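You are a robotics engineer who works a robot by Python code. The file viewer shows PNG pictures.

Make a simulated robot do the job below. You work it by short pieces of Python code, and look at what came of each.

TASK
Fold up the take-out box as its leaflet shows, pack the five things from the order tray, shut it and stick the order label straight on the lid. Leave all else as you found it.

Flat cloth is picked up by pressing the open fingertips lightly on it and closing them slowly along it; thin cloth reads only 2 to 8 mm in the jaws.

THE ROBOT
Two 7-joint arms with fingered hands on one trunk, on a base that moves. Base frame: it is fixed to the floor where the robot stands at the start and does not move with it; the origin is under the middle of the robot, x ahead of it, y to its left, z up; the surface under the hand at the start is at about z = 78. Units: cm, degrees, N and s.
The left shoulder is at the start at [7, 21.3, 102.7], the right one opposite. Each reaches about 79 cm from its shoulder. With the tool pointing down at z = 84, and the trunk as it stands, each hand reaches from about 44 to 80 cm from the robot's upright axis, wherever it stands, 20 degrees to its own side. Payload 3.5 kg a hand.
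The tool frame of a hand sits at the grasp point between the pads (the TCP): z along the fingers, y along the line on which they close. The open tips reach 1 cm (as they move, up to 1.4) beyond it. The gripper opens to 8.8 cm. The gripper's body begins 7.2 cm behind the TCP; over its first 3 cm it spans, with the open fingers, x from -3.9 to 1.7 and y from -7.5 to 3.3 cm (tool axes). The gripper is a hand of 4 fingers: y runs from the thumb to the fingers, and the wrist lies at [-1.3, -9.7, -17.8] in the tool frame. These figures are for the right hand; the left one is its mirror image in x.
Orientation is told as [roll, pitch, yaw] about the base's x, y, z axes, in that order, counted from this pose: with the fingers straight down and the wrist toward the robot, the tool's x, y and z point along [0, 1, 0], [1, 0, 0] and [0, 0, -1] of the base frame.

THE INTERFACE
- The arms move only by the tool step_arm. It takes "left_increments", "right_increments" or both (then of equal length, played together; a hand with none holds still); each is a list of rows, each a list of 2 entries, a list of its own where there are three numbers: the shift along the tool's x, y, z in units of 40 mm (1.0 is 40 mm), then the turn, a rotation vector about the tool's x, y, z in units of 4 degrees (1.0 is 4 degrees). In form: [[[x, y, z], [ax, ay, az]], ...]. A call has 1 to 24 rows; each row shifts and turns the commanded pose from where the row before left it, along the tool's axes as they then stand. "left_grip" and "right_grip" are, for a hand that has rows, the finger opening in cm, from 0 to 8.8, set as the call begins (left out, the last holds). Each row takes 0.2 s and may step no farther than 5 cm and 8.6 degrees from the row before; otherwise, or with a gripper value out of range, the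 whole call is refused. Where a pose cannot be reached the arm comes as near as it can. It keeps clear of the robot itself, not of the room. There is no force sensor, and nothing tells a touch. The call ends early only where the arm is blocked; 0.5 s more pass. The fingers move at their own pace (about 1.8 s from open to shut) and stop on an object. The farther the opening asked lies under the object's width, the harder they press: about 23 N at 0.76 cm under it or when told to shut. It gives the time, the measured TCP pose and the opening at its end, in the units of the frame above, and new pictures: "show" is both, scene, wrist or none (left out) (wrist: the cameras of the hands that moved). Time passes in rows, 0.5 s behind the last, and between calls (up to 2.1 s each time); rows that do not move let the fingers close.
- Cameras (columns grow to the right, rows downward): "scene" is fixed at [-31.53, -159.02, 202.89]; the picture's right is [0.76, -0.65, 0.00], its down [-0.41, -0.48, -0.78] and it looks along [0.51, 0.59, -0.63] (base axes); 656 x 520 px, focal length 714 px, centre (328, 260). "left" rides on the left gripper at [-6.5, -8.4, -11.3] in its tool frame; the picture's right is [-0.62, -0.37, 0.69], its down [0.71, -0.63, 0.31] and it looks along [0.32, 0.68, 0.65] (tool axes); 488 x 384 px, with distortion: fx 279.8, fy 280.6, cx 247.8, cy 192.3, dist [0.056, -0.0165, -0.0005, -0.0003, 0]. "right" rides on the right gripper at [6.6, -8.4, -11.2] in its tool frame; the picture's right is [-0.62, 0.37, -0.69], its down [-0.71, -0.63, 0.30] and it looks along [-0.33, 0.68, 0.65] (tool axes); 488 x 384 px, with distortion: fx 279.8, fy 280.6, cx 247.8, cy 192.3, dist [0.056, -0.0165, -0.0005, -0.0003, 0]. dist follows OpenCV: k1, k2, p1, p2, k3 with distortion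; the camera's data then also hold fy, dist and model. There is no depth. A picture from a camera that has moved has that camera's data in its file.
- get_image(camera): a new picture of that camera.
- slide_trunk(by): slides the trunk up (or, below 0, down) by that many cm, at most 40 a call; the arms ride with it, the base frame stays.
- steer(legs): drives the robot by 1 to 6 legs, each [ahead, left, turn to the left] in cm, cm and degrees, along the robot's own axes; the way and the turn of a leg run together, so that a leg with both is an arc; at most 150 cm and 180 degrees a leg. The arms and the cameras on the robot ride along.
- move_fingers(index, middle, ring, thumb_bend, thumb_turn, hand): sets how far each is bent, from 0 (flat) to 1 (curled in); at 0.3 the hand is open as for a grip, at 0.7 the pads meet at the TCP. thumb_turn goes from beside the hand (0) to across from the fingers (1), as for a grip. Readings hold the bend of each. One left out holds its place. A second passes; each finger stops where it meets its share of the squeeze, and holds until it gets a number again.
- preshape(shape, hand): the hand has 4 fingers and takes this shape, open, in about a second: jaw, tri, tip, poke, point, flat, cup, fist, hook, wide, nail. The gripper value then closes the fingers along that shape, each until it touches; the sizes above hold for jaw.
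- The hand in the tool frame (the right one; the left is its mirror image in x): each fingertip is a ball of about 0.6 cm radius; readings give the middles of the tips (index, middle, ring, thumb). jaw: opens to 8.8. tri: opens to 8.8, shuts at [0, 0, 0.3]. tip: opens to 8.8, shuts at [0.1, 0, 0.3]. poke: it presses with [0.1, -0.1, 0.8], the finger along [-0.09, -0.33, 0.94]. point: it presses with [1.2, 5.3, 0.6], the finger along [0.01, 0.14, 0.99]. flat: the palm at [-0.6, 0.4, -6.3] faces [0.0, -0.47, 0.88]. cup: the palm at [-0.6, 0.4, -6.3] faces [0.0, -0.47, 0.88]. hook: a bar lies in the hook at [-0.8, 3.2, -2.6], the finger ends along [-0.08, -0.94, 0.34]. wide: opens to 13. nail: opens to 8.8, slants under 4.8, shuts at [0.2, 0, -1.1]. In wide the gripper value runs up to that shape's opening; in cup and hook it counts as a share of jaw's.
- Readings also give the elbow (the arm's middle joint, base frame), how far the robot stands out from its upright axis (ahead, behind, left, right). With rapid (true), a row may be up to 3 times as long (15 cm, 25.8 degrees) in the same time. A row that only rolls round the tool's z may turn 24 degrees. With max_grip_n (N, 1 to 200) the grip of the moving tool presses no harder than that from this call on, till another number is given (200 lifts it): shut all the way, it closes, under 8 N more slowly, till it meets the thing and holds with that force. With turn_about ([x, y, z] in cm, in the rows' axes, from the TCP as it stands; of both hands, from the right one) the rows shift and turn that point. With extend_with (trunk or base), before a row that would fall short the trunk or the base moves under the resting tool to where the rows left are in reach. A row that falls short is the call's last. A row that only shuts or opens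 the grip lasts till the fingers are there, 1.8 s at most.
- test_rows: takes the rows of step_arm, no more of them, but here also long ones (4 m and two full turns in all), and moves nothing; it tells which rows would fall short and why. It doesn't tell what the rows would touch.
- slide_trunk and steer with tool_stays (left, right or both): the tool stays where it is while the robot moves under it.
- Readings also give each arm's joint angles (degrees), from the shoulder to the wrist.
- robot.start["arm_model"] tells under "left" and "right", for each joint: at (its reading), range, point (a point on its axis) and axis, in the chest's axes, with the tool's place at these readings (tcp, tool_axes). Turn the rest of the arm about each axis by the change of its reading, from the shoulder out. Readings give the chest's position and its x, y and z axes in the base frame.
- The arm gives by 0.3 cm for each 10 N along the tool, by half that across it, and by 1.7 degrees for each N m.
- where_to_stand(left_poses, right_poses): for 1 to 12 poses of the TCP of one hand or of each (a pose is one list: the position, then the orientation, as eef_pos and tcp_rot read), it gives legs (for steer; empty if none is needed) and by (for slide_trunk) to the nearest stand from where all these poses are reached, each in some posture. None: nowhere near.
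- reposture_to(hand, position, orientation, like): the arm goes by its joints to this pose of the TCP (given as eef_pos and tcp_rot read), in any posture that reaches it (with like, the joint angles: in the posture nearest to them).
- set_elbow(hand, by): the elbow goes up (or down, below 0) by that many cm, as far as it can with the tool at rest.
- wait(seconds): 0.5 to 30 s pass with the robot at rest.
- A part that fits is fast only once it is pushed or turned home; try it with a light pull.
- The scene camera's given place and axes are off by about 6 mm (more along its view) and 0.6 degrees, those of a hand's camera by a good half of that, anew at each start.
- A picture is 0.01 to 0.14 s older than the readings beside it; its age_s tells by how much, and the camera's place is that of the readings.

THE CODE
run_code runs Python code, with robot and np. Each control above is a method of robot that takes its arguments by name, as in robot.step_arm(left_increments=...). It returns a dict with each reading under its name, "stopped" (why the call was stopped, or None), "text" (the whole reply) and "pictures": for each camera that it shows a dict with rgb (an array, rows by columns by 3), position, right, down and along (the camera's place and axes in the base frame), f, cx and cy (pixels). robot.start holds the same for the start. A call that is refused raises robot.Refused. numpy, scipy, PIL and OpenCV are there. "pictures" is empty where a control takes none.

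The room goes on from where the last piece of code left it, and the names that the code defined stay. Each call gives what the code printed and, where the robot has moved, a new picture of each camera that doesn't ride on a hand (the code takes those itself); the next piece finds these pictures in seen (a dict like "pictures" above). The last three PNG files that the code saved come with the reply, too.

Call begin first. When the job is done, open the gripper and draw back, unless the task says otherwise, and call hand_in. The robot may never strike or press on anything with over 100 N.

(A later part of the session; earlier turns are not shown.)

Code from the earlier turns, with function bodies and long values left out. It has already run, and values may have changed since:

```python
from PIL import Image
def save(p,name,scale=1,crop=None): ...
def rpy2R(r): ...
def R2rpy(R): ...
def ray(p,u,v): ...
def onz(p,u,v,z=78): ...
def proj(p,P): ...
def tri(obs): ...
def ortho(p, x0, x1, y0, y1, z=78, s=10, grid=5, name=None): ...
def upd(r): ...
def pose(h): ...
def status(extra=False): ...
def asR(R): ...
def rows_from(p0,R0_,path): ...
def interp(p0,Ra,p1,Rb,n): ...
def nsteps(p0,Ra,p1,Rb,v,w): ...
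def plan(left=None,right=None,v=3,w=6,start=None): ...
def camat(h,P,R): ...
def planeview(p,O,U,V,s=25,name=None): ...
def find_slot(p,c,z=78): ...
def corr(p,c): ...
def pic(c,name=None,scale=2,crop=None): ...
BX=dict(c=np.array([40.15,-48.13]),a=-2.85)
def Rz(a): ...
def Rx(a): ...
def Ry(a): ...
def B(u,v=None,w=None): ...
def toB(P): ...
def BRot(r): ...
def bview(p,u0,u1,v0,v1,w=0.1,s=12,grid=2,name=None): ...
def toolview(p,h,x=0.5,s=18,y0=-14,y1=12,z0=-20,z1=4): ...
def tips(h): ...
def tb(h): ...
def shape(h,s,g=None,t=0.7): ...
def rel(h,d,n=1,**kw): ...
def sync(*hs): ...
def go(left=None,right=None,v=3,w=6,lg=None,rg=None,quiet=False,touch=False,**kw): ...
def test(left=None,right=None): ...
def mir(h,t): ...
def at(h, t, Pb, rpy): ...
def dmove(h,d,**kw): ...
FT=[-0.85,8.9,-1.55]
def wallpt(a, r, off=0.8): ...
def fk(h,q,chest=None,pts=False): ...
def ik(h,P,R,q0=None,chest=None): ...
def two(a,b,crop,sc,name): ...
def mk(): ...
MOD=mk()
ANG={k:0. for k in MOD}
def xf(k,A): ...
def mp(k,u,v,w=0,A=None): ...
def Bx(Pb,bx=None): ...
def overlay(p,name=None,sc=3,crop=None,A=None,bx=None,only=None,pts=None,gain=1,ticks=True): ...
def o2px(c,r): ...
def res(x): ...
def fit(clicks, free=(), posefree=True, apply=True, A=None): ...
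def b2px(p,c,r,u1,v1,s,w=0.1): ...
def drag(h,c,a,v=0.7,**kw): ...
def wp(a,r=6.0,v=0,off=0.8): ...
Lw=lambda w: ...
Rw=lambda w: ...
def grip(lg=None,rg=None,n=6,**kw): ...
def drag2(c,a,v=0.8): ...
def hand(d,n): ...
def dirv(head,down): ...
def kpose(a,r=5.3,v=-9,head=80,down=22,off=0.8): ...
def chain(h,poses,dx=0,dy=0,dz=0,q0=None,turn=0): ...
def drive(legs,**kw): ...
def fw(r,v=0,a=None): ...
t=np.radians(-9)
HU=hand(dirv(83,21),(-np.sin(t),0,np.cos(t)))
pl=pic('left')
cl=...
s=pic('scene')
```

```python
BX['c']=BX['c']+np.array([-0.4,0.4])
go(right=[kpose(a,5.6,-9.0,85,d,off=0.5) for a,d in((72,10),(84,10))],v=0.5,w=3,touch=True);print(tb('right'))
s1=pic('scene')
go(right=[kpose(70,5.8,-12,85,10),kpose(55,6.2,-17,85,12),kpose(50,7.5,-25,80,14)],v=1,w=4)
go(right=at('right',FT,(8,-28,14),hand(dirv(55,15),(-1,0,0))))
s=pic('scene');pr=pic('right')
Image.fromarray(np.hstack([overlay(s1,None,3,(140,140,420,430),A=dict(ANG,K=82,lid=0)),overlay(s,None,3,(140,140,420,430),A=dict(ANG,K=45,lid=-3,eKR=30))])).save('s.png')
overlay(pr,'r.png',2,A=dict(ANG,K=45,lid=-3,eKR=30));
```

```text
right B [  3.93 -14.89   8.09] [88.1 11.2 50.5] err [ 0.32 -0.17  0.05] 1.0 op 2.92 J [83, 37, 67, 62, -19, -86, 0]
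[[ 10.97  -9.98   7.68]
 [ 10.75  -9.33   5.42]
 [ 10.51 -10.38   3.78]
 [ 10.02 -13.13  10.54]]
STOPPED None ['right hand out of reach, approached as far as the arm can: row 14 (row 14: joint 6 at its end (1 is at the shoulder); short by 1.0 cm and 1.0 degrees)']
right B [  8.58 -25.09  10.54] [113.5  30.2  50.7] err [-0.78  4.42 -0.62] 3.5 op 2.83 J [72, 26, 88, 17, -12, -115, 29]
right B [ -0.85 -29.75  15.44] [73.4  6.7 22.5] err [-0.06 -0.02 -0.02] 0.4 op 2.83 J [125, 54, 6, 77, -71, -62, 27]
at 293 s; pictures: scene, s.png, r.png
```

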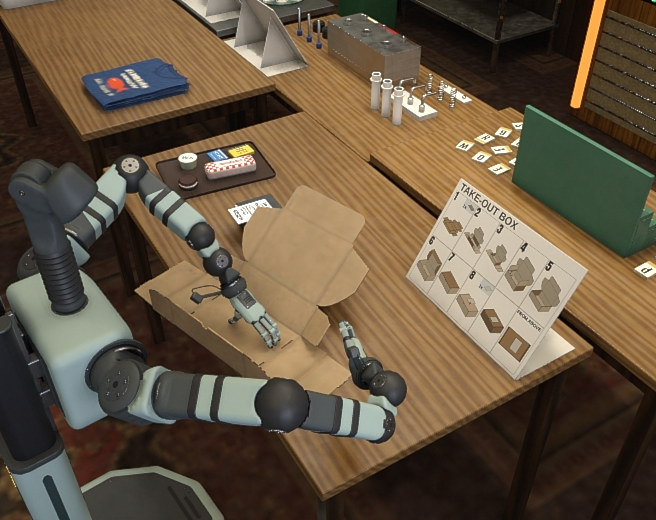

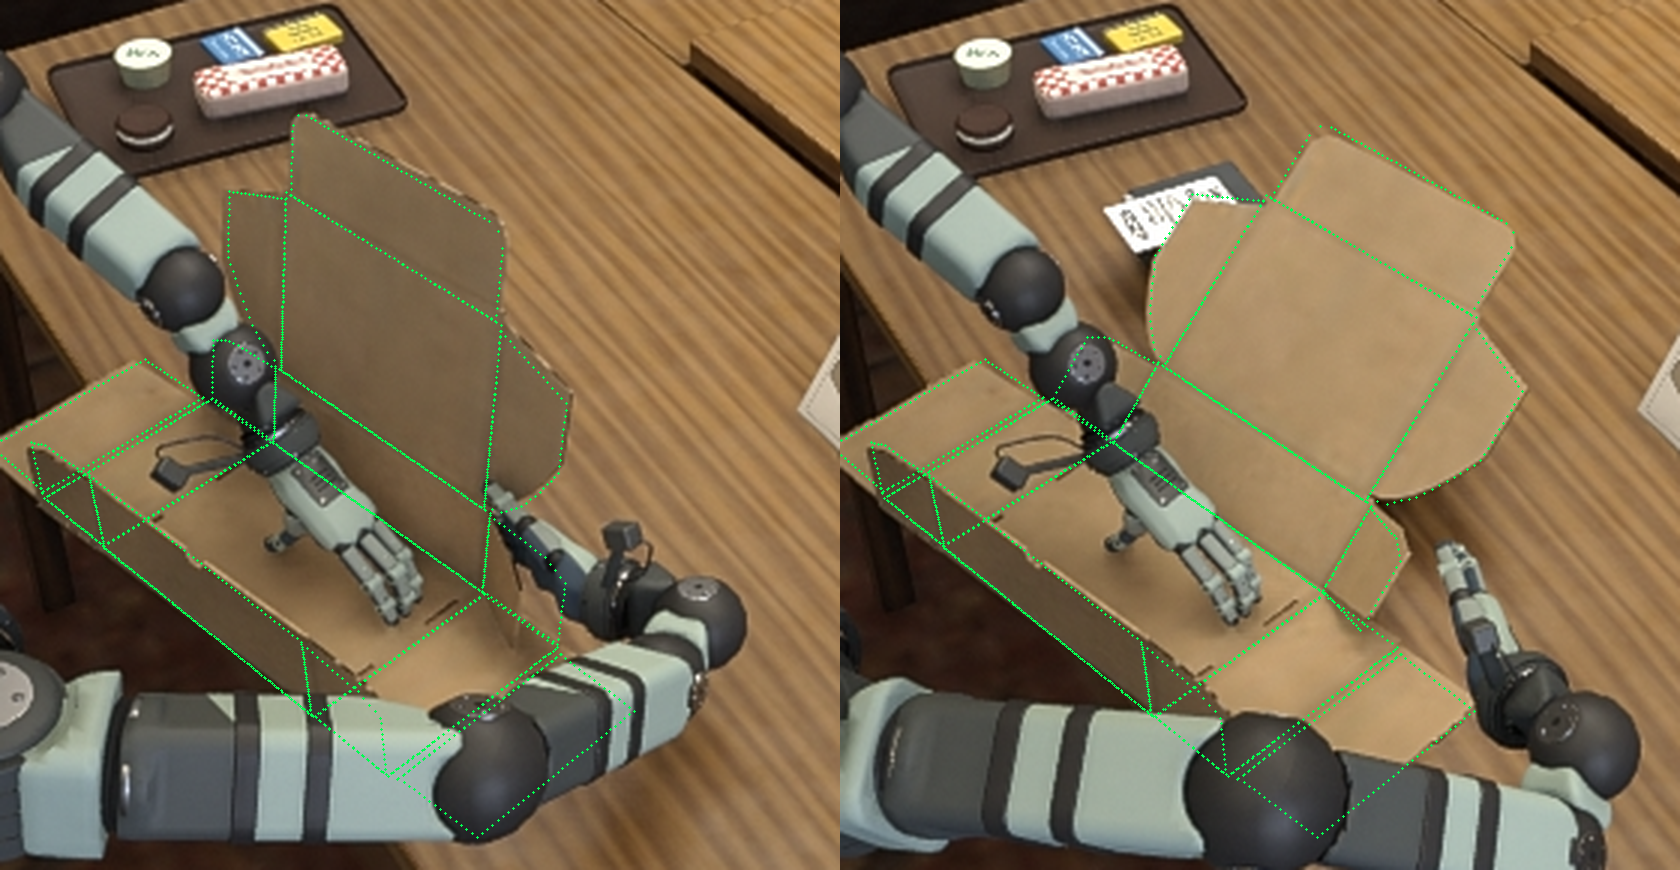

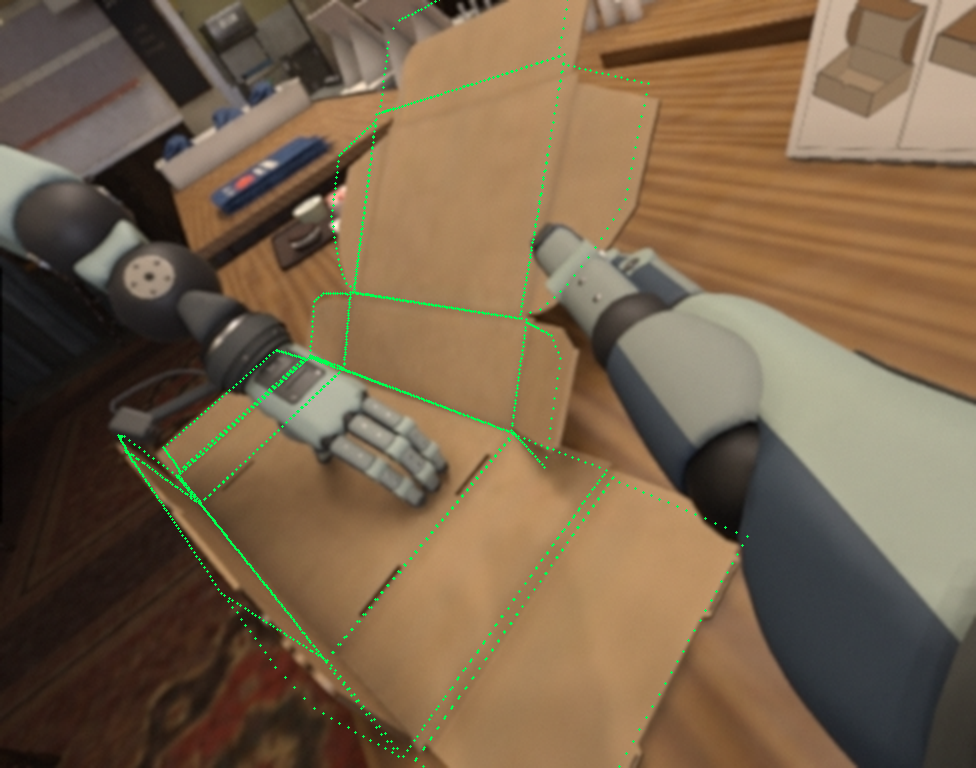

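```python
ANG.update(K=43,lid=-3,eKR=22)
PK=[0.2,0,0.25]
shape('right','poke',None,0.5)
def earpt(k,r,s,e,off):
    # point on the inner face of a tab at tab angle e
    sg=1 if k[2]=='L' else -1;ug=1 if k[1]=='K' else -1
    return mp(k,ug*(9.1+r),sg*(13.1+s),off,dict(ANG,**{k:e}))
Op=[0,-15,20]
go(right=[at('right',PK,(4,-22,10),Op),at('right',PK,earpt('eKR',1.8,7.2,38,0.75),Op)],v=2)
go(right=[at('right',PK,earpt('eKR',1.8,7.2,e,0.7),Op) for e in(25,12,0,-5)],v=0.5,touch=True);print(tb('right')[0])
r=upd(robot.wait(seconds=2));p1=pic('right')
go(right=[at('right',PK,earpt('eKR',1.8,7.2,40,0.75),Op),at('right',PK,(2,-25,9),Op)],v=1.5)
p2=pic('right');s=pic('scene')
Image.fromarray(np.hstack([overlay(p1,None,1.7,A=dict(ANG,eKR=0)),overlay(p2,None,1.7,A=dict(ANG,eKR=10))])).save('r.png')
```

```text
right B [  6.91 -18.55   5.  ] [  0.  -14.9  20.1] err [-0.09 -0.02 -0.14] 0.1 op 0.0 J [141, -4, -14, 123, -42, 26, -35]
right B [ 10.2  -20.59   1.66] [  0.2 -14.9  20. ] err [-0.18 -0.05  0.14] 0.2 op 0.0 J [131, -1, -15, 112, -41, 24, -34]
[  9.36 -20.62   1.58]
right B [  2.   -25.28   9.14] [  0.2 -14.9  20. ] err [-0.01 -0.07 -0.1 ] 0.2 op 0.0 J [150, 6, -28, 130, -50, 14, -49]
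at 307 s; pictures: scene, r.png
```

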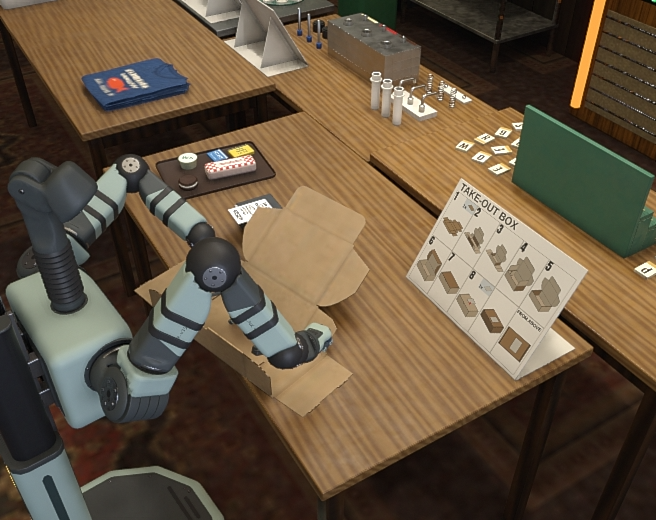

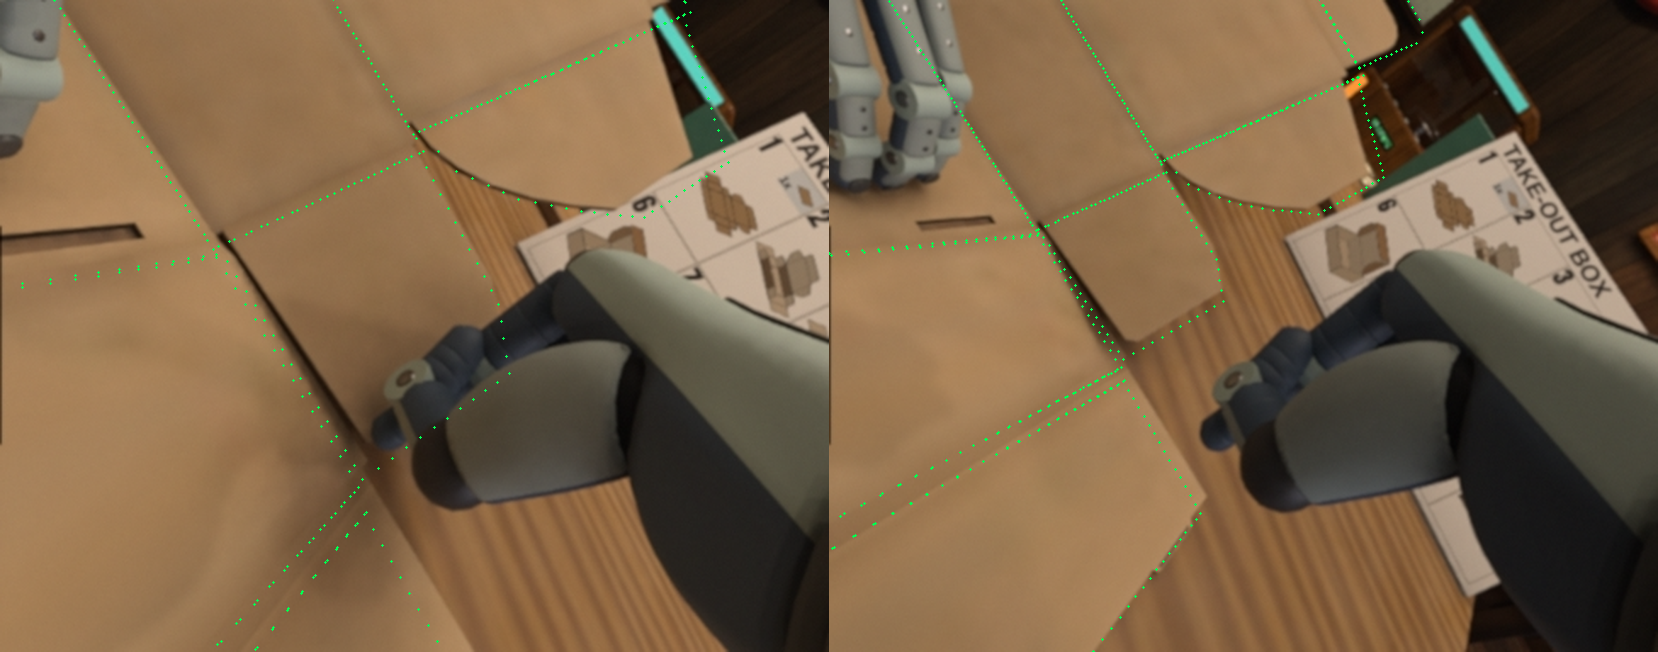

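```python
ANG.update(eKR=13,K=44)
dmove('left',[0,0,13],v=2)
go(right=(B(-6,-16,16),BRot([0,10,0])),left=(B(-6,12,16),BRot([0,10,-10])))
shape('left','jaw',5.0,0);shape('right','jaw',5.0,0)
s=pic('scene');pl=pic('left');pr=pic('right')
Image.fromarray(np.hstack([overlay(pl,None,1.7),overlay(pr,None,1.7)])).save('r.png')
Lw=lambda w:(B(-9.1,10.5,w),BRot([0,12,0]));Rw=lambda w:(B(-9.1,-10.5,w),BRot([0,12,0]))
test(left=[Lw(14),Lw(5)],right=[Rw(14),Rw(5)])
```

```text
left B [ 1.08 -3.62 12.07] [  0.1   0.  -83. ] err [-0.02 -0.09  0.17] 0.2 op 11.96 J [129, 28, 62, 113, 30, -18, -67]
left B [-5.9  12.17 15.98] [ -0.1  10.1 -10. ] err [ 0.1   0.17 -0.02] 0.1 op 11.96 J [155, 38, 67, 144, 66, -18, 13]
right B [ -6.22 -15.96  16.06] [-0.2  9.7 -0.4] err [-0.22  0.04  0.06] 0.5 op 0.0 J [148, 39, 67, 135, 68, -14, -3]
left hand would fall short: row 1, 2 (row 1: joint 4 at its end (1 is at the shoulder); short by 3.7 cm and 9.0 degrees; the last pose is in reach with the trunk moved by -15.0 cm; with extend_with the robot looks for a place from which the rows are in reach)
at 320 s; pictures: scene, r.png
```

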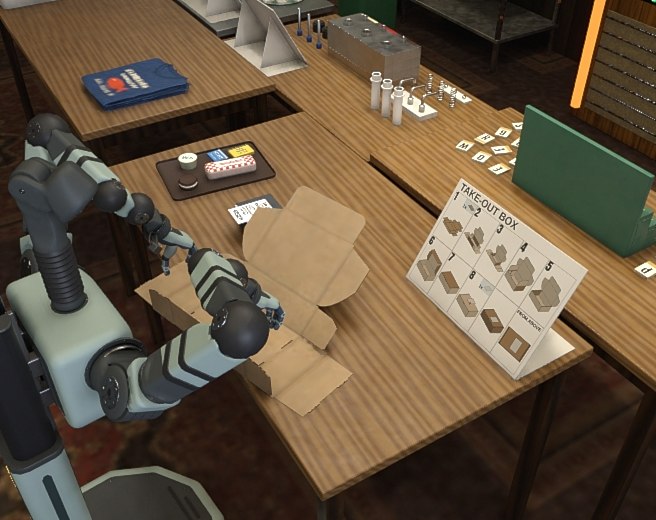

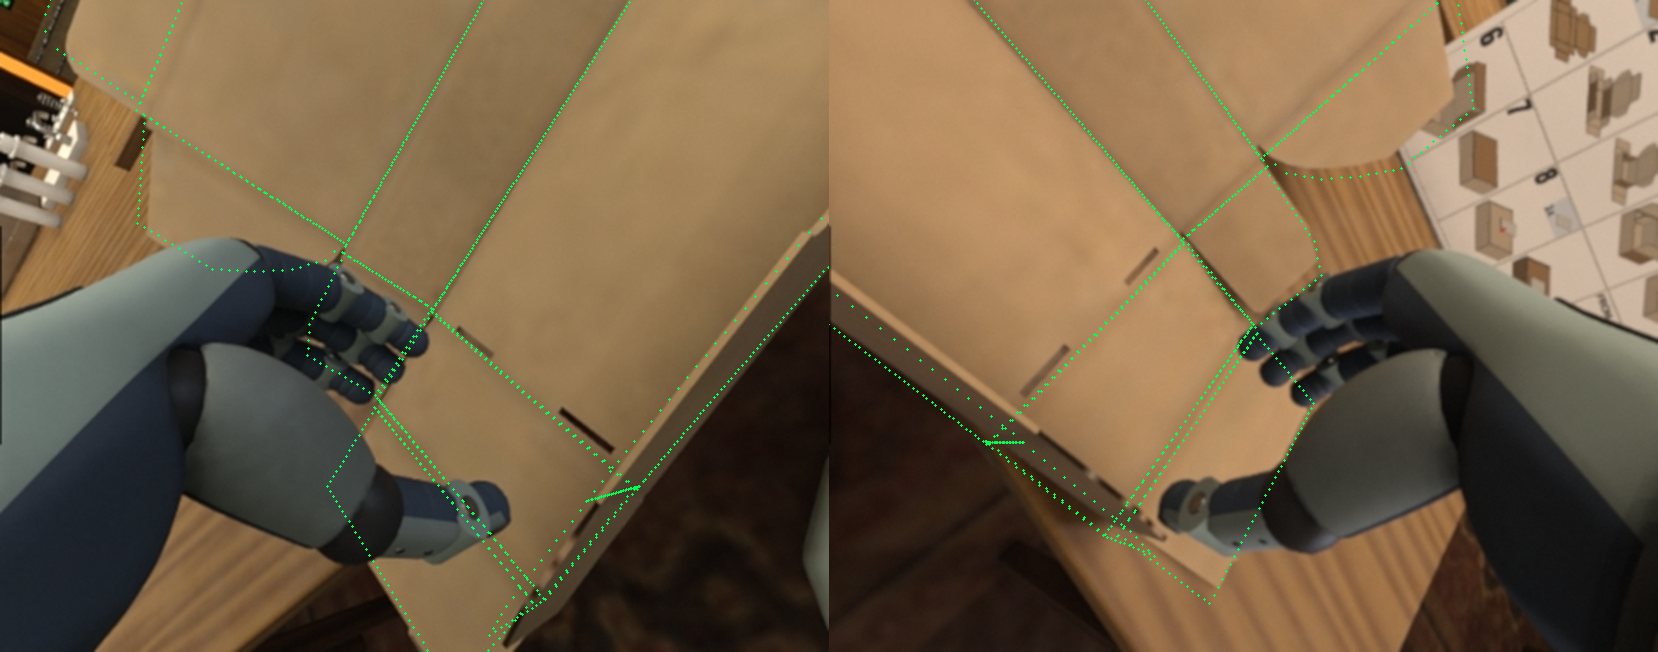

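```python
drive([[-8,0,0]])
Lw=lambda w:(B(-9.25,10.5,w),BRot([0,0,0]));Rw=lambda w:(B(-9.25,-10.5,w),BRot([0,0,0]))
if test(left=[Lw(14),Lw(5)],right=[Rw(14),Rw(5)]):
    go(left=[Lw(14),Lw(4.5)],right=[Rw(14),Rw(4.5)],v=2)
    grip(0,0,n=8,max_grip_n=10)
    drag2((32.5,-51),-3);drag2((32.0,-52),-9)
    grip(5,5,n=5)
    go(left=(B(-7,12,17),BRot([0,8,-5])),right=(B(-7,-14,17),BRot([0,8,5])),v=1.5) if False else go(left=Lw(16),right=Rw(16),v=2)
    s=pic('scene');pl=pic('left');pr=pic('right')
    Image.fromarray(np.hstack([overlay(pl,None,1.7),overlay(pr,None,1.7)])).save('r.png');overlay(s,'s.png',4,(140,170,440,450));
```

```text
[-17.3, -49.25, -3.1] None
every row is in reach
left B [-9.3  10.59  4.61] [ 0.4 -0.1 -0.1] err [-0.05  0.09  0.11] 0.4 op 4.98 J [135, 14, 56, 144, 68, 18, 41]
right B [ -9.14 -10.54   4.58] [-0.1  0.1 -0.1] err [ 0.11 -0.04  0.08] 0.2 op 5.09 J [128, 23, 58, 136, 61, 22, 9]
open 0.0 0.02 None
left B [-9.33 10.59  4.53] [ 0.3 -0.1 -0.1] err [-0.06  0.06 -0.01] 0.2 op 0.0 J [133, 22, 54, 142, 64, 22, 23]
right B [ -9.28 -10.47   4.46] [-0.  -0.1  0. ] err [-0.07  0.04 -0.07] 0.1 op 0.02 J [131, 16, 59, 139, 66, 20, 27]
left B [-9.3  10.67  4.56] [ 0.2 -0.1 -0.1] err [-0.04  0.14  0.02] 0.1 op 0.0 J [132, 26, 54, 140, 60, 23, 11]
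right B [ -9.14 -10.51   4.52] [ 0.1 -0.2  0.2] err [ 0.07  0.01 -0.01] 0.4 op 0.02 J [133, 10, 59, 141, 68, 17, 40]
open 5.05 5.1 None
left B [-9.41 10.32 16.05] [ 0.2 -0.1  0.1] err [-0.16 -0.18  0.05] 0.2 op 5.05 J [150, 32, 63, 136, 63, -2, 6]
right B [ -9.43 -10.51  15.83] [ 0.1 -0.1  0.2] err [-0.18 -0.01 -0.17] 0.2 op 5.1 J [150, 21, 69, 138, 69, -7, 28]
at 336 s; pictures: scene, r.png, s.png
```

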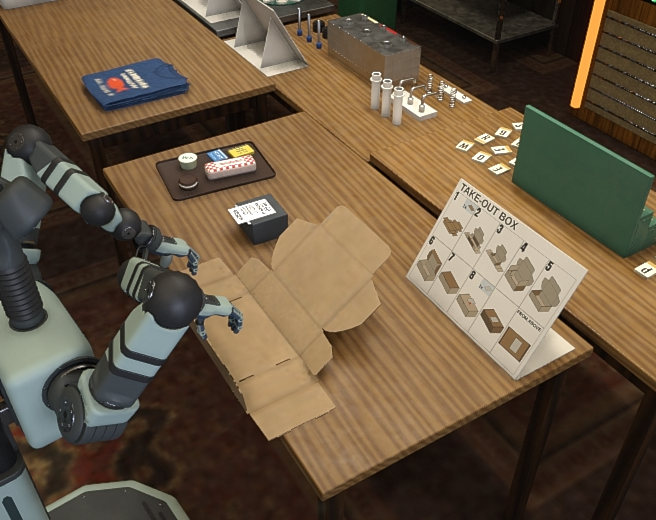

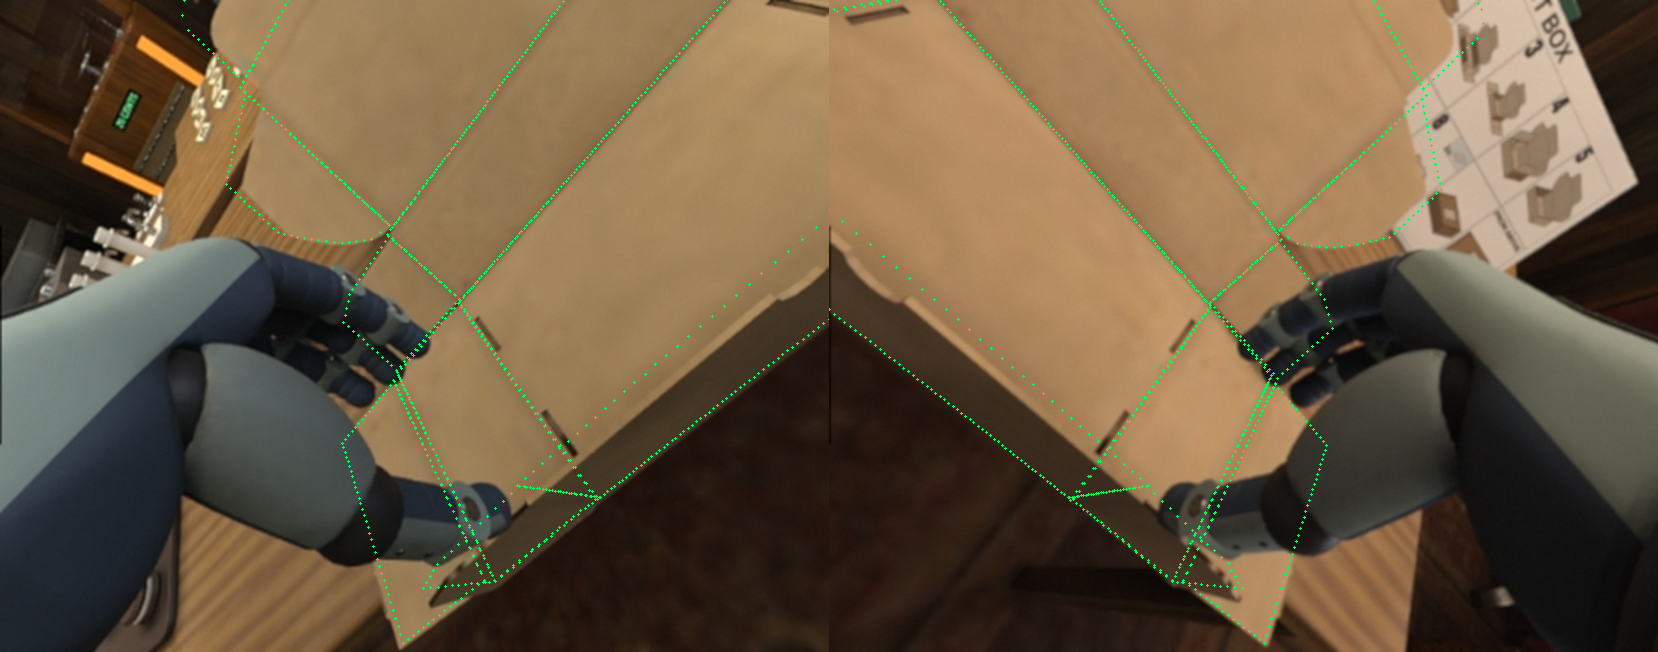

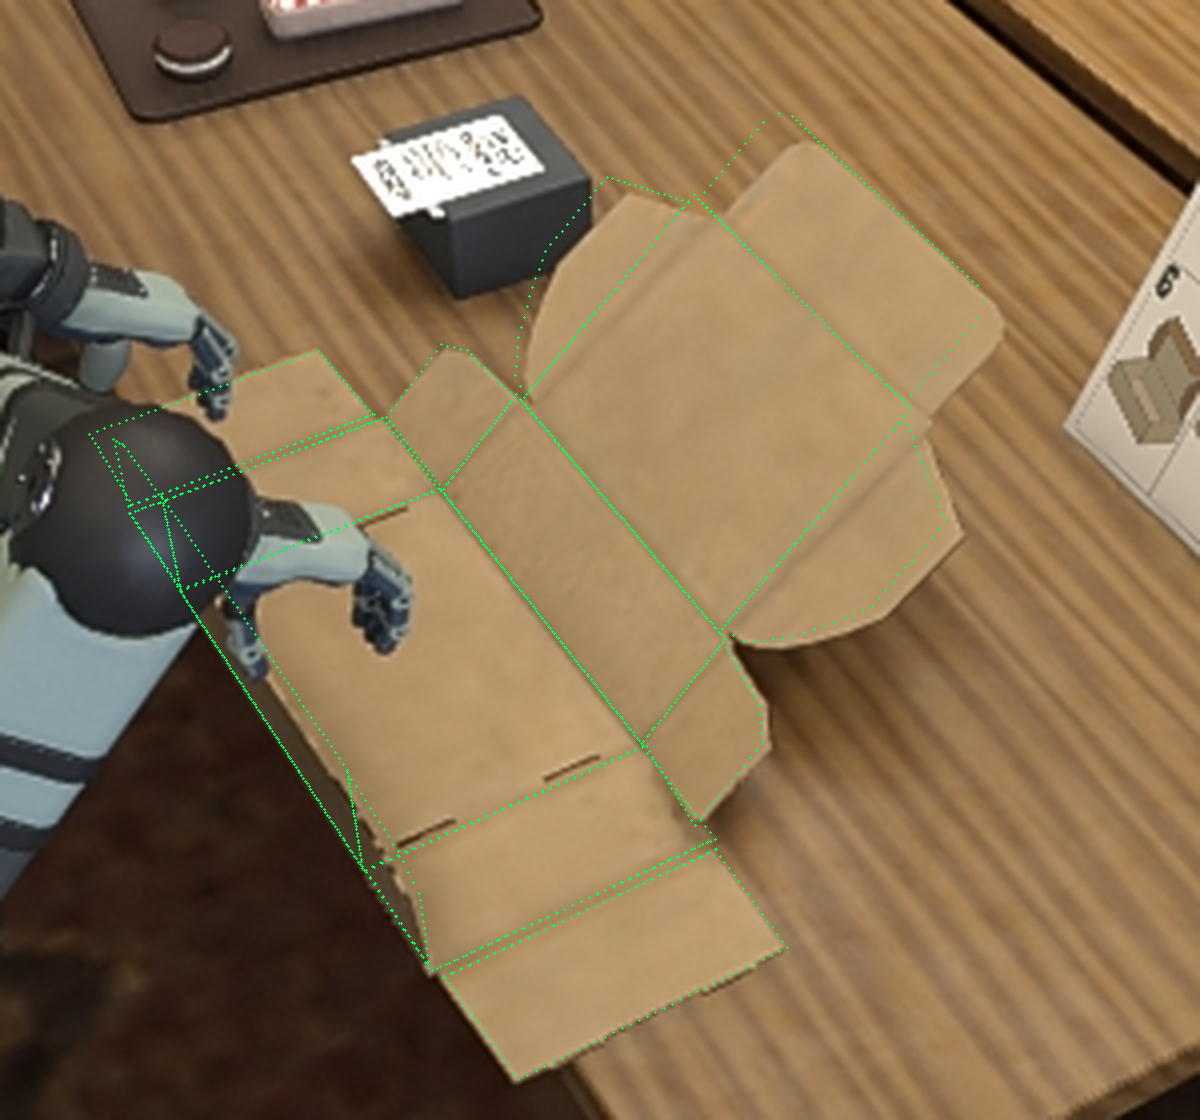

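```python
ANG.update(F=82,K=43,lid=-9)
TIPS={'flat':[[1.05,8.1,-2.0],[-.87,8.9,-1.55],[-2.75,8.2,-2.0],[3.4,4.7,-3.95]],
 'wide':[[.5,6.5,-.74],[-.9,6.6,-.72],[-2.3,6.7,-.92],[.07,-6.54,-.86]],
 'poke':[[.2,0,.25],[-.8,-.3,-4],[-2.1,-.6,-4.7],[.5,-.3,-3.4]],
 'point':[[1.2,5.25,0],[-.8,-.6,-4.8],[-2.1,-.8,-5.2],[1.5,2.6,-2.3]]}
def jawtips(g): y=g/2+0.6;z=0.3+0.35*np.sin(np.pi*min(g,8.8)/8.8)-0.15*g/8.8;return [[.47,y,z],[-.9,y,z+.05],[-2.27,y,z-.2],[0,-y,z-.05]]
def seg(a,b,r,n,nm): return [(np.array(a,float)+(np.array(b,float)-a)*t,r,nm) for t in np.linspace(0,1,n)]
def handspheres(T):
    S=[(np.array([-.8,-5.8,-12.3]),3.6,'flange'),(np.array([-1,-7.5,-15]),3.2,'neck'),(np.array([-1.3,-9.7,-17.8]),3.8,'wrist'),(np.array([6.9,-9.1,-11.9]),2.1,'cam')]
    S+=seg([2,-6.5,-12.6],[6.9,-9.1,-11.9],.8,4,'camarm')
    for x in(-2.5,-.9,.7): S+=seg([x,-3,-9.6],[x,2,-6.8],1.25,5,'palm')
    for i,x in enumerate((.8,-.85,-2.5)):
        m=np.array([x,2.5,-6.3]);t=np.array(T[i],float);d=t-m;L=np.linalg.norm(d);e=d/L;nb=np.array([0,e[2],-e[1]])
        pip=m+d*0.48+nb*np.sqrt(max(0,3.7**2-(L*0.48)**2))*0.9
        S+=seg(m,pip,.85,4,'f%d'%i)+seg(pip,t,.75,4,'f%d'%i)[1:-1]+[(t,.6,'tip%d'%i)]
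    b=np.array([.7,-1.7,-7.6]);t=np.array(T[3],float);d=t-b;L=np.linalg.norm(d);e=d/L;nb=np.array([0,-e[2],e[1]])
    k=b+d*0.5+nb*np.sqrt(max(0,4.3**2-(L*0.5)**2))*0.9*(1 if t[0]<2.5 else 0)
    S+=seg(b,b+(k-b)*.55,1.45,3,'thenar')+seg(b+(k-b)*.8,k,.9,2,'th')+seg(k,t,.8,4,'th')[1:-1]+[(t,.6,'tip3')]
    return S
def polydist(Q,poly):
    P=np.array(poly,float);n=len(P);q=Q[:,:2];dm=np.full(len(Q),1e9);ins=np.zeros(len(Q),bool)
    for i in range(n):
        a,b=P[i],P[(i+1)%n];t=np.clip(((q-a)@(b-a))/((b-a)@(b-a)),0,1);dm=np.minimum(dm,np.linalg.norm(q-a-t[:,None]*(b-a),axis=1))
        if a[1]!=b[1]: ins^=((a[1]>q[:,1])!=(b[1]>q[:,1]))&(q[:,0]<(b[0]-a[0])*(q[:,1]-a[1])/(b[1]-a[1])+a[0])
    return np.hypot(np.where(ins,0,dm),Q[:,2])
def spheres(h,ps,T,q=None):
    P,R=ps;S=handspheres(TIPS[T] if isinstance(T,str) else (jawtips(T) if np.isscalar(T) else T))
    C=[P+R@mir(h,c) for c,_,_ in S];rr=[r for _,r,_ in S];nm=[n for _,_,n in S]
    if q is not None:
        J=fk(h,q,pts=True)[2]
        for c,r,n in seg(J[5],J[4],3.8,3,'j5')+seg(J[4],J[3],4.2,6,'forearm')+[(J[3],5.2,'elbow')]: C.append(c);rr.append(r);nm.append(n)
    return np.array(C),np.array(rr),nm
def clear(h,ps,T,A=None,q=None,lim=0.8,skip=(),other=None):
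    C,rr,nm=spheres(h,ps,T,q);Cb=toB(C);out={}
    def add(k,d):
        for i in np.argsort(d):
            if d[i]<lim and (k,nm[i]) not in out and k not in skip and nm[i] not in skip: out[k,nm[i]]=round(float(d[i]),1)
    for k in MOD:
        R,t=xf(k,dict(ANG,**(A or {})));add(k,polydist((Cb-t)@R,MOD[k][3])-rr-0.1)
    ex=np.maximum(0,(27.4+0.16*(C[:,1]+48))-C[:,0]);ez=np.maximum(0,C[:,2]-78.05)
    add('table',np.hypot(ex,ez)-rr)
    D=(C-np.array([62.3,-20.3,78.05]))@Rz(-12);add('disp',np.linalg.norm(np.maximum(0,np.abs(D-[0,0,4.3])-[6.2,5.6,4.3]),axis=1)-rr)
    if other is not None:
        C2,r2,n2=other;add('other',(np.linalg.norm(C[:,None]-C2[None],axis=2)-r2[None]).min(1)-rr)
    return ' '.join('%s/%s:%g'%(k[0],k[1],v) for k,v in out.items())
def kp2(a,v=-7,r=5.6,off=0.7,head=98,down=8,lag=10):
    t=np.radians(a);e=np.array([np.cos(t),0,np.sin(t)]);n=np.array([-np.sin(t),0,np.cos(t)]);t2=np.radians(a-lag)
    return at('right',FT,np.array([9.1,v,0])+r*e-off*n,hand(dirv(head,down),(-np.sin(t2),0,np.cos(t2))))
H1=(B(2.5,-15.1,-0.3),BRot([0,0,-55]))
for K in(43,90,103,110): print(K,clear('left',H1,'wide',dict(K=K,eKR=0),skip=('floor','table','SR')),'|',clear('right',kp2(K),'flat',dict(K=K,eKR=0),other=spheres('left',H1,'wide'),lim=0.5))
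for dx,dy in((6,0),(8,-4),(10,-6)):
    print(dx,dy,chain('right',[kp2(43,-25,off=2.2),kp2(43),kp2(90),kp2(140,down=15)],dx,dy,q0=[80,40,70,60,-10,-80,40]),chain('left',[H1],dx,dy))
```

```text
43 eKR/tip2:0.4 rR/tip0:0.4 | K/tip2:-0.3 K/f1:-0.1 K/tip1:-0 K/f2:0 K/tip0:0.3 lid/th:-0.3 lid/tip3:-0 lid/tip0:0.4 eKR/palm:-0.7 eKR/f2:-0.1 eKR/f1:0.1 DR/thenar:-0.8 DR/th:-0.8 DR/palm:0.2 DR/f0:0.4 table/wrist:0
90 eKR/tip2:0.2 eKR/f2:0.2 rR/tip0:0.4 | K/tip2:-0.2 K/tip1:-0 K/f1:0.1 K/f2:0.3 K/tip0:0.4 DR/thenar:0.4
103 eKR/f2:-0.6 eKR/tip2:0 eKR/palm:0.5 eKR/f1:0.7 rR/tip0:0.4 | K/tip2:-0.2 K/tip1:-0 K/f1:0.2 K/f2:0.4 K/tip0:0.4
110 K/palm:0.5 eKR/f2:-0.8 eKR/palm:-0.4 eKR/tip2:-0.1 eKR/f1:0.1 rR/tip0:0.4 DR/palm:0.3 | K/tip2:-0.2 K/tip1:-0 K/f1:0.2 K/f2:0.4 K/tip0:0.4
6 0 [([64, 43, 96, 29, 0, -115, 38], np.float64(3.9), 0), ([66, 34, 95, 44, 0, -95, 38], np.float64(0.0), 20), ([77, 41, 73, 61, -27, -90, 12], np.float64(0.0), 25), ([109, 38, 23, 83, -35, -65, -39], np.float64(0.0), 49)] [([112, -4, 59, 94, 27, 4, -48], np.float64(0.0), 19)]
8 -4 [([64, 41, 95, 31, 0, -115, 36], np.float64(0.7), 0), ([65, 38, 94, 59, 0, -84, 36], np.float64(0.0), 31), ([81, 43, 67, 73, -18, -80, 3], np.float64(0.0), 35), ([111, 40, 31, 94, -17, -58, -50], np.float64(0.0), 50)] [([114, 3, 58, 106, 27, 9, -48], np.float64(0.0), 26)]
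10 -6 [([63, 48, 94, 45, 1, -108, 34], np.float64(0.0), 7), ([64, 41, 94, 69, 0, -77, 35], np.float64(0.0), 38), ([83, 45, 68, 82, -10, -74, -4], np.float64(0.0), 41), ([109, 44, 39, 100, -4, -53, -57], np.float64(0.0), 44)] [([115, 6, 59, 113, 28, 13, -47], np.float64(0.0), 29)]
at 336 s; pictures: none, as the robot has not moved
```

```python
go(left=(B(-6,4,17),BRot([0,0,-30])),right=(B(-6,-32,17),BRot([0,0,25])))
drive([[9.5,-5.5,0]])
shape('left','wide',12.0,0);shape('right','flat',None,0)
go(left=[(B(-0.5,-15.1,12),BRot([0,0,-55])),(B(-0.5,-15.1,0.5),BRot([0,0,-55])),(B(2.3,-15.1,0.3),BRot([0,0,-55]))],v=2)
go(left=(B(2.3,-15.1,-1.05),BRot([0,0,-55])),v=0.3,touch=True);print(tb('left'))
pa=[at('right',FT,(10,-28,12),hand(dirv(70,15),(-1,0,0.2))),kp2(43,-24,6.4,2.4,92,14,15),kp2(43,-16,6.4,2.3,94,14,20),kp2(43,-8,6.2,1.9,96,13,20)]
for p_ in pa: print(clear('right',p_,'flat',lim=0.5))
test(right=pa+[kp2(60,down=11,lag=15),kp2(103)])
```

```text
left B [-6.02  3.97 16.97] [  0.2  -0.3 -30. ] err [-0.02 -0.03 -0.03] 0.4 op 5.05 J [141, 33, 65, 124, 49, -6, -29]
right B [ -6.12 -32.07  16.92] [-0.1  0.2 25. ] err [-0.12 -0.07 -0.08] 0.2 op 5.1 J [160, 80, 55, 129, 78, -12, -57]
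[-8.21, -55.62, -3.0] None
left B [  2.3  -14.99   0.32] [  0.2   0.2 -55. ] err [0.   0.11 0.02] 0.3 op 11.96 J [115, 8, 60, 113, 29, 12, -48]
left B [  2.42 -15.11  -0.24] [  0.3  -1.  -55. ] err [ 0.12 -0.01  0.81] 1.0 op 12.09 J [114, 8, 59, 113, 28, 14, -49]
[[  5.83 -20.78   0.65]
 [  6.93 -20.     0.62]
 [  8.04 -19.13   0.85]
 [ -1.41  -9.57   0.52]]



K/tip2:0.5 DR/thenar:-0.6 DR/th:-0.1
every row is in reach
at 350 s; pictures: scene
```

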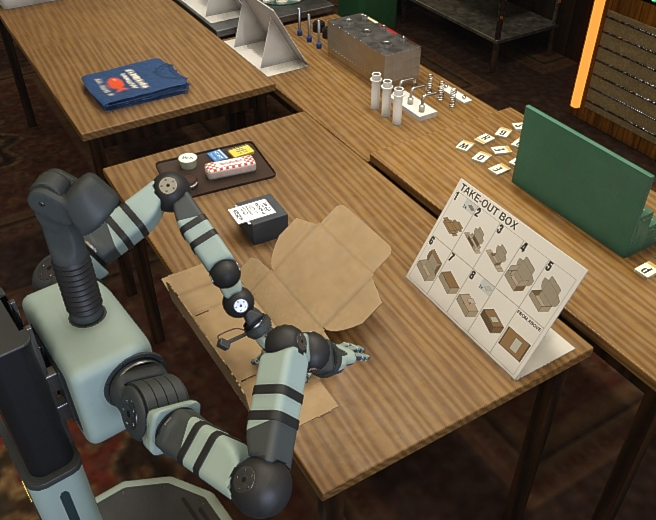

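```python
pa[-1]=kp2(43,-8,6.0,2.3,97,13,22)
go(right=pa[:2],v=2.5,w=7);
go(right=pa[2:],v=1,touch=True);print(tb('right'))
pr=pic('right');s=pic('scene');overlay(pr,'r.png',1.7);overlay(s,'s.png',4,(140,170,440,450));
```

```text
right B [ 13.28 -29.13   9.87] [141.6  41.8  71.6] err [-0.12 -0.04  0.02] 0.1 op 8.05 J [65, 55, 92, 60, -6, -92, 45]
right B [ 14.38 -13.28   9.66] [151.2  43.2  81.4] err [ 0.11 -0.06 -0.13] 0.1 op 8.05 J [66, 40, 92, 66, -2, -74, 49]
[[ 17.    -8.67   3.12]
 [ 15.13  -8.05   2.26]
 [ 13.58  -9.36   1.72]
 [ 19.56 -11.88   5.03]]
at 359 s; pictures: scene, r.png, s.png
```

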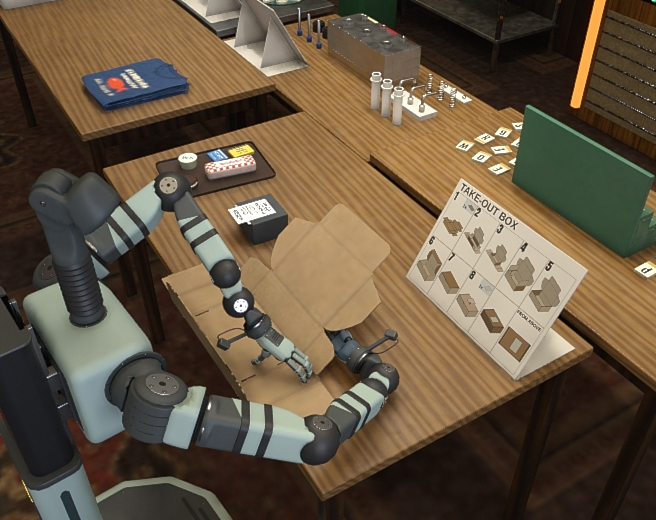

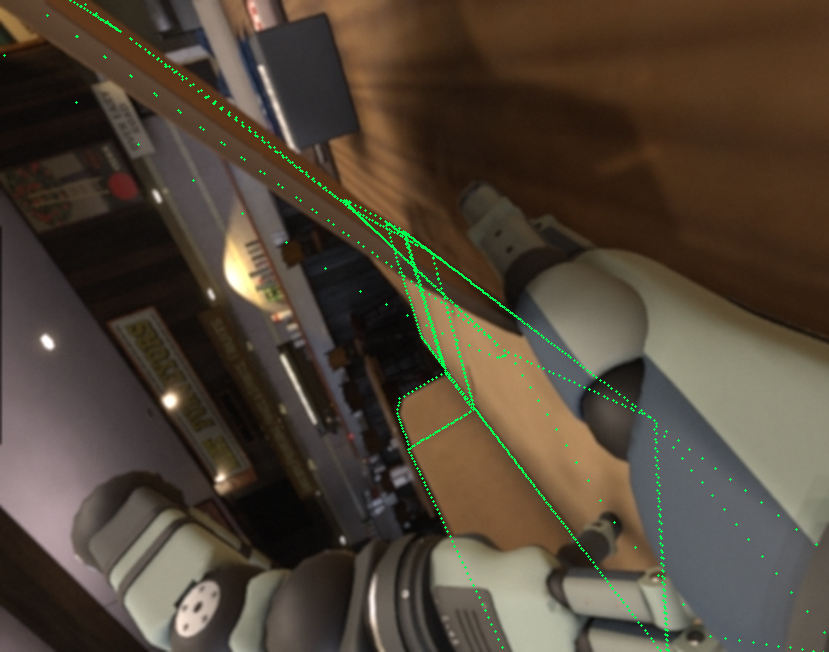

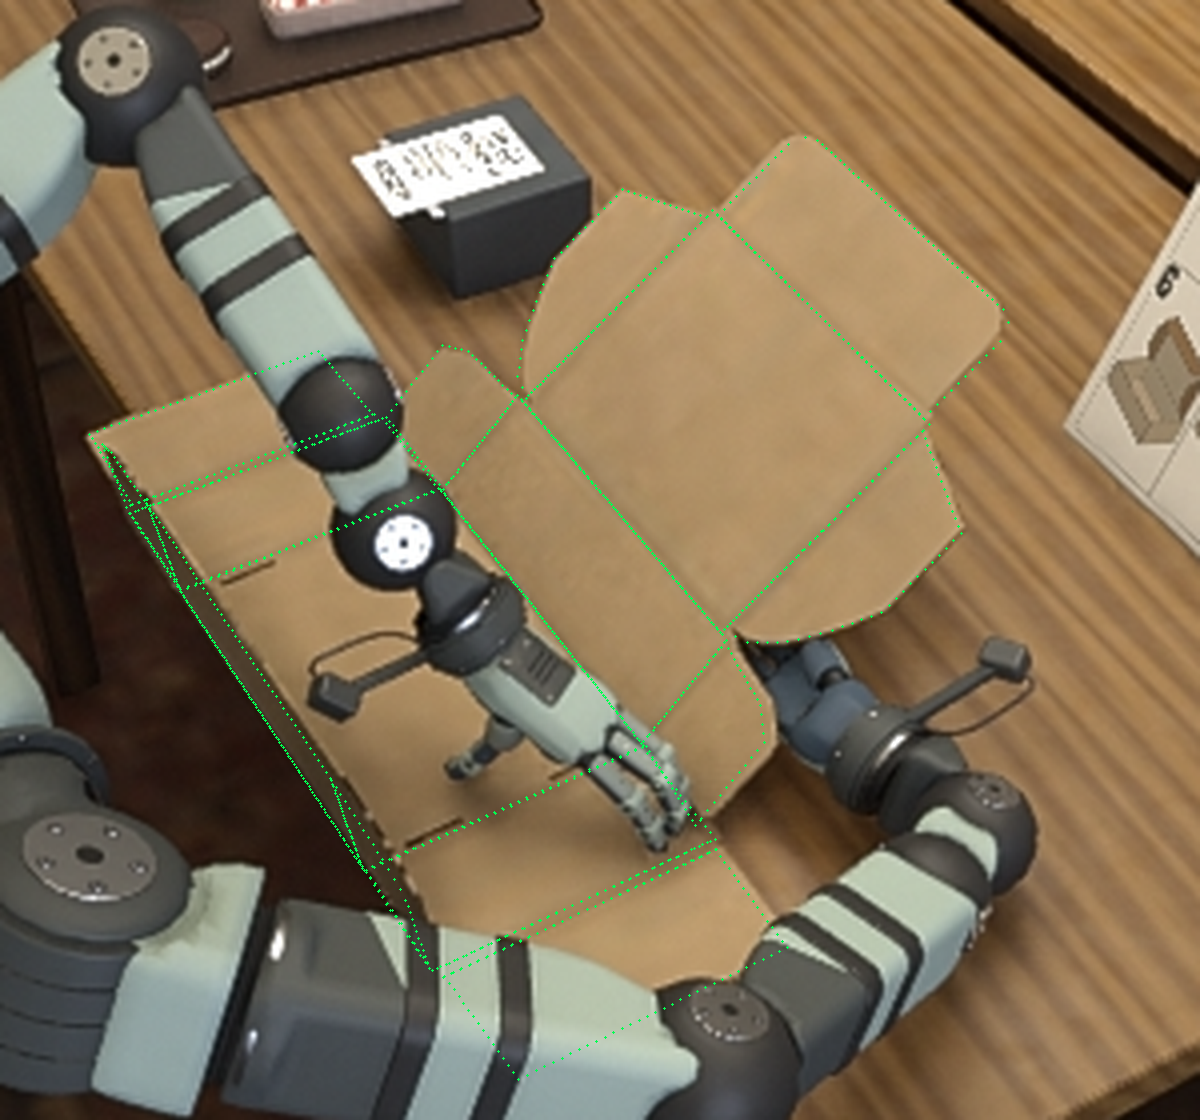

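```python
go(right=[kp2(a,-8,5.8,o,100,d,l) for a,o,d,l in((48,1.2,11,18),(60,0.7,9,14),(72,0.4,8,10),(85,0.3,8,10),(100,0.3,8,10))],v=0.5,w=3,touch=True);print(tb('right'))
s1=pic('scene');r=upd(robot.wait(seconds=2))
go(right=[kp2(a,-8,5.8,o,100,d,l) for a,o,d,l in((85,0.7,8,10),(70,0.9,8,10),(55,1.6,10,15))],v=0.8,w=3,touch=True)
s=pic('scene')
Image.fromarray(np.hstack([overlay(s1,None,3,(140,170,420,450),A=dict(ANG,K=100,lid=0,eKR=0)),overlay(s,None,3,(140,170,420,450),A=dict(ANG,K=58,lid=-6,eKR=8))])).save('s.png')
```

```text
right B [  3.76 -15.46   7.65] [86.7  7.2 66.1] err [ 0.29 -0.08 -0.03] 0.6 op 8.04 J [89, 43, 54, 80, -30, -74, -1]
[[  9.36  -8.87   7.63]
 [  9.26  -8.24   5.55]
 [  8.94  -9.29   3.92]
 [  9.39 -12.2   10.61]]
right B [ 11.67 -13.94  10.01] [130.8  34.4  75.1] err [ 0.15  0.14 -0.19] 0.4 op 8.04 J [69, 38, 87, 63, -8, -83, 36]
at 372 s; pictures: scene, s.png
```

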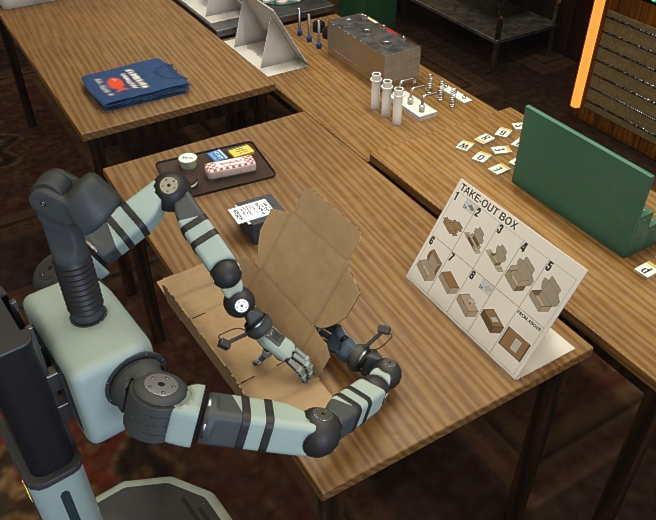

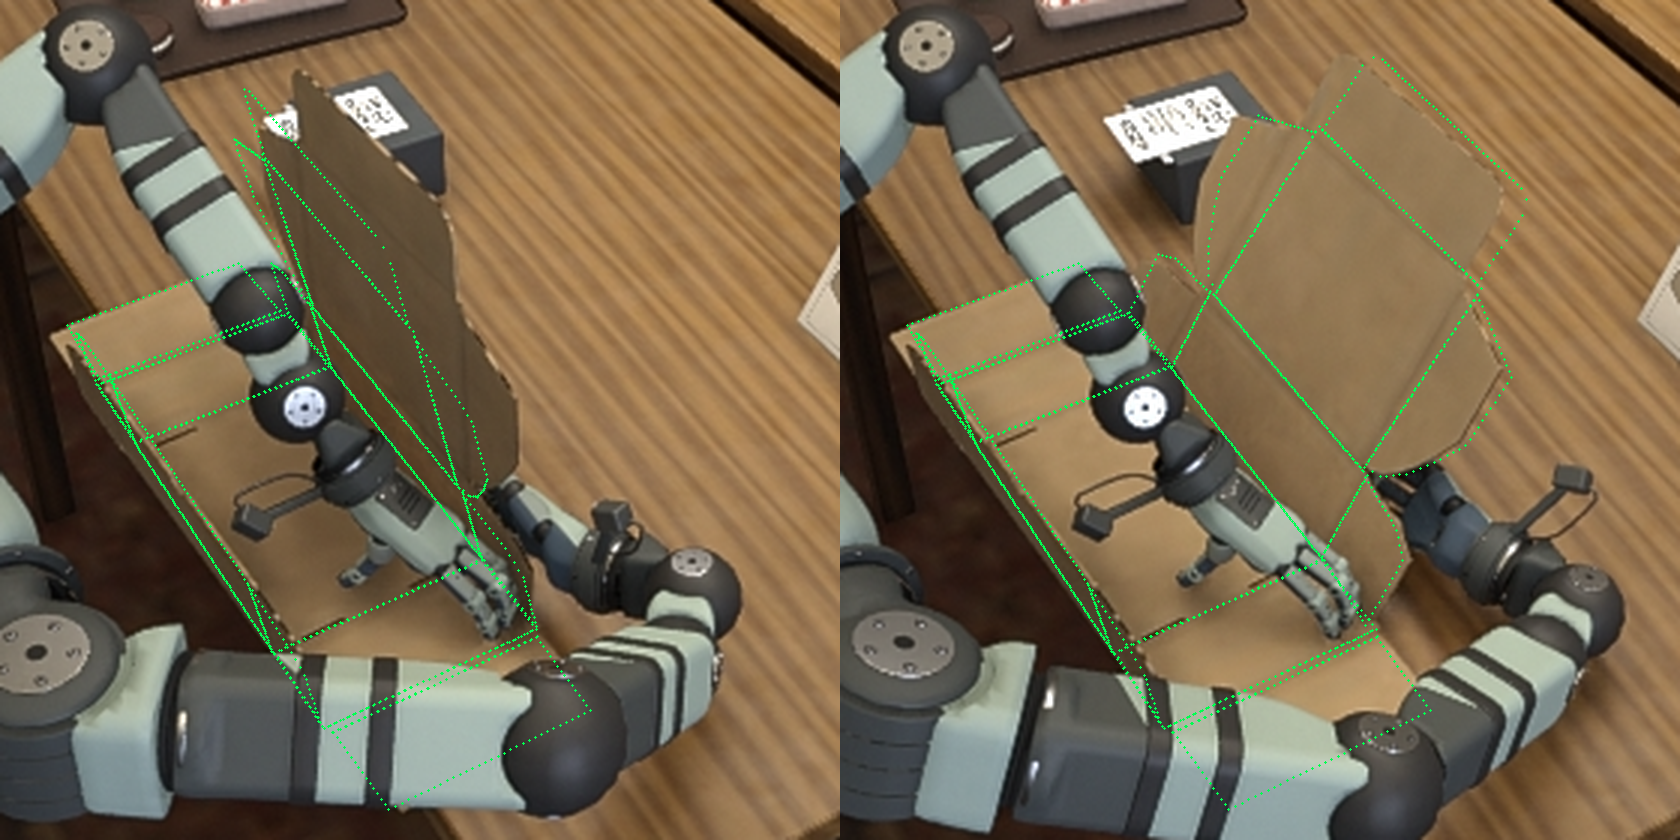

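```python
go(left=[(B(0.5,-15,3),BRot([0,0,-55])),(B(-2,-12,14),BRot([0,0,-55])),(B(-4,6,16),BRot([0,0,-65]))],v=2)
shape('left','flat',None,0.5)
s=pic('scene');pl=pic('left');ANG.update(K=56,lid=-4,eKR=8)
bview(s,-16,30,-36,36,0.0,14,4,'a.png');overlay(pl,'l.png',2);
```

```text
left B [-3.97  6.04 15.98] [  0.    0.  -64.8] err [ 0.03  0.04 -0.02] 0.2 op 11.89 J [143, 58, 62, 133, 44, -26, -70]
at 378 s; pictures: scene, a.png, l.png
```

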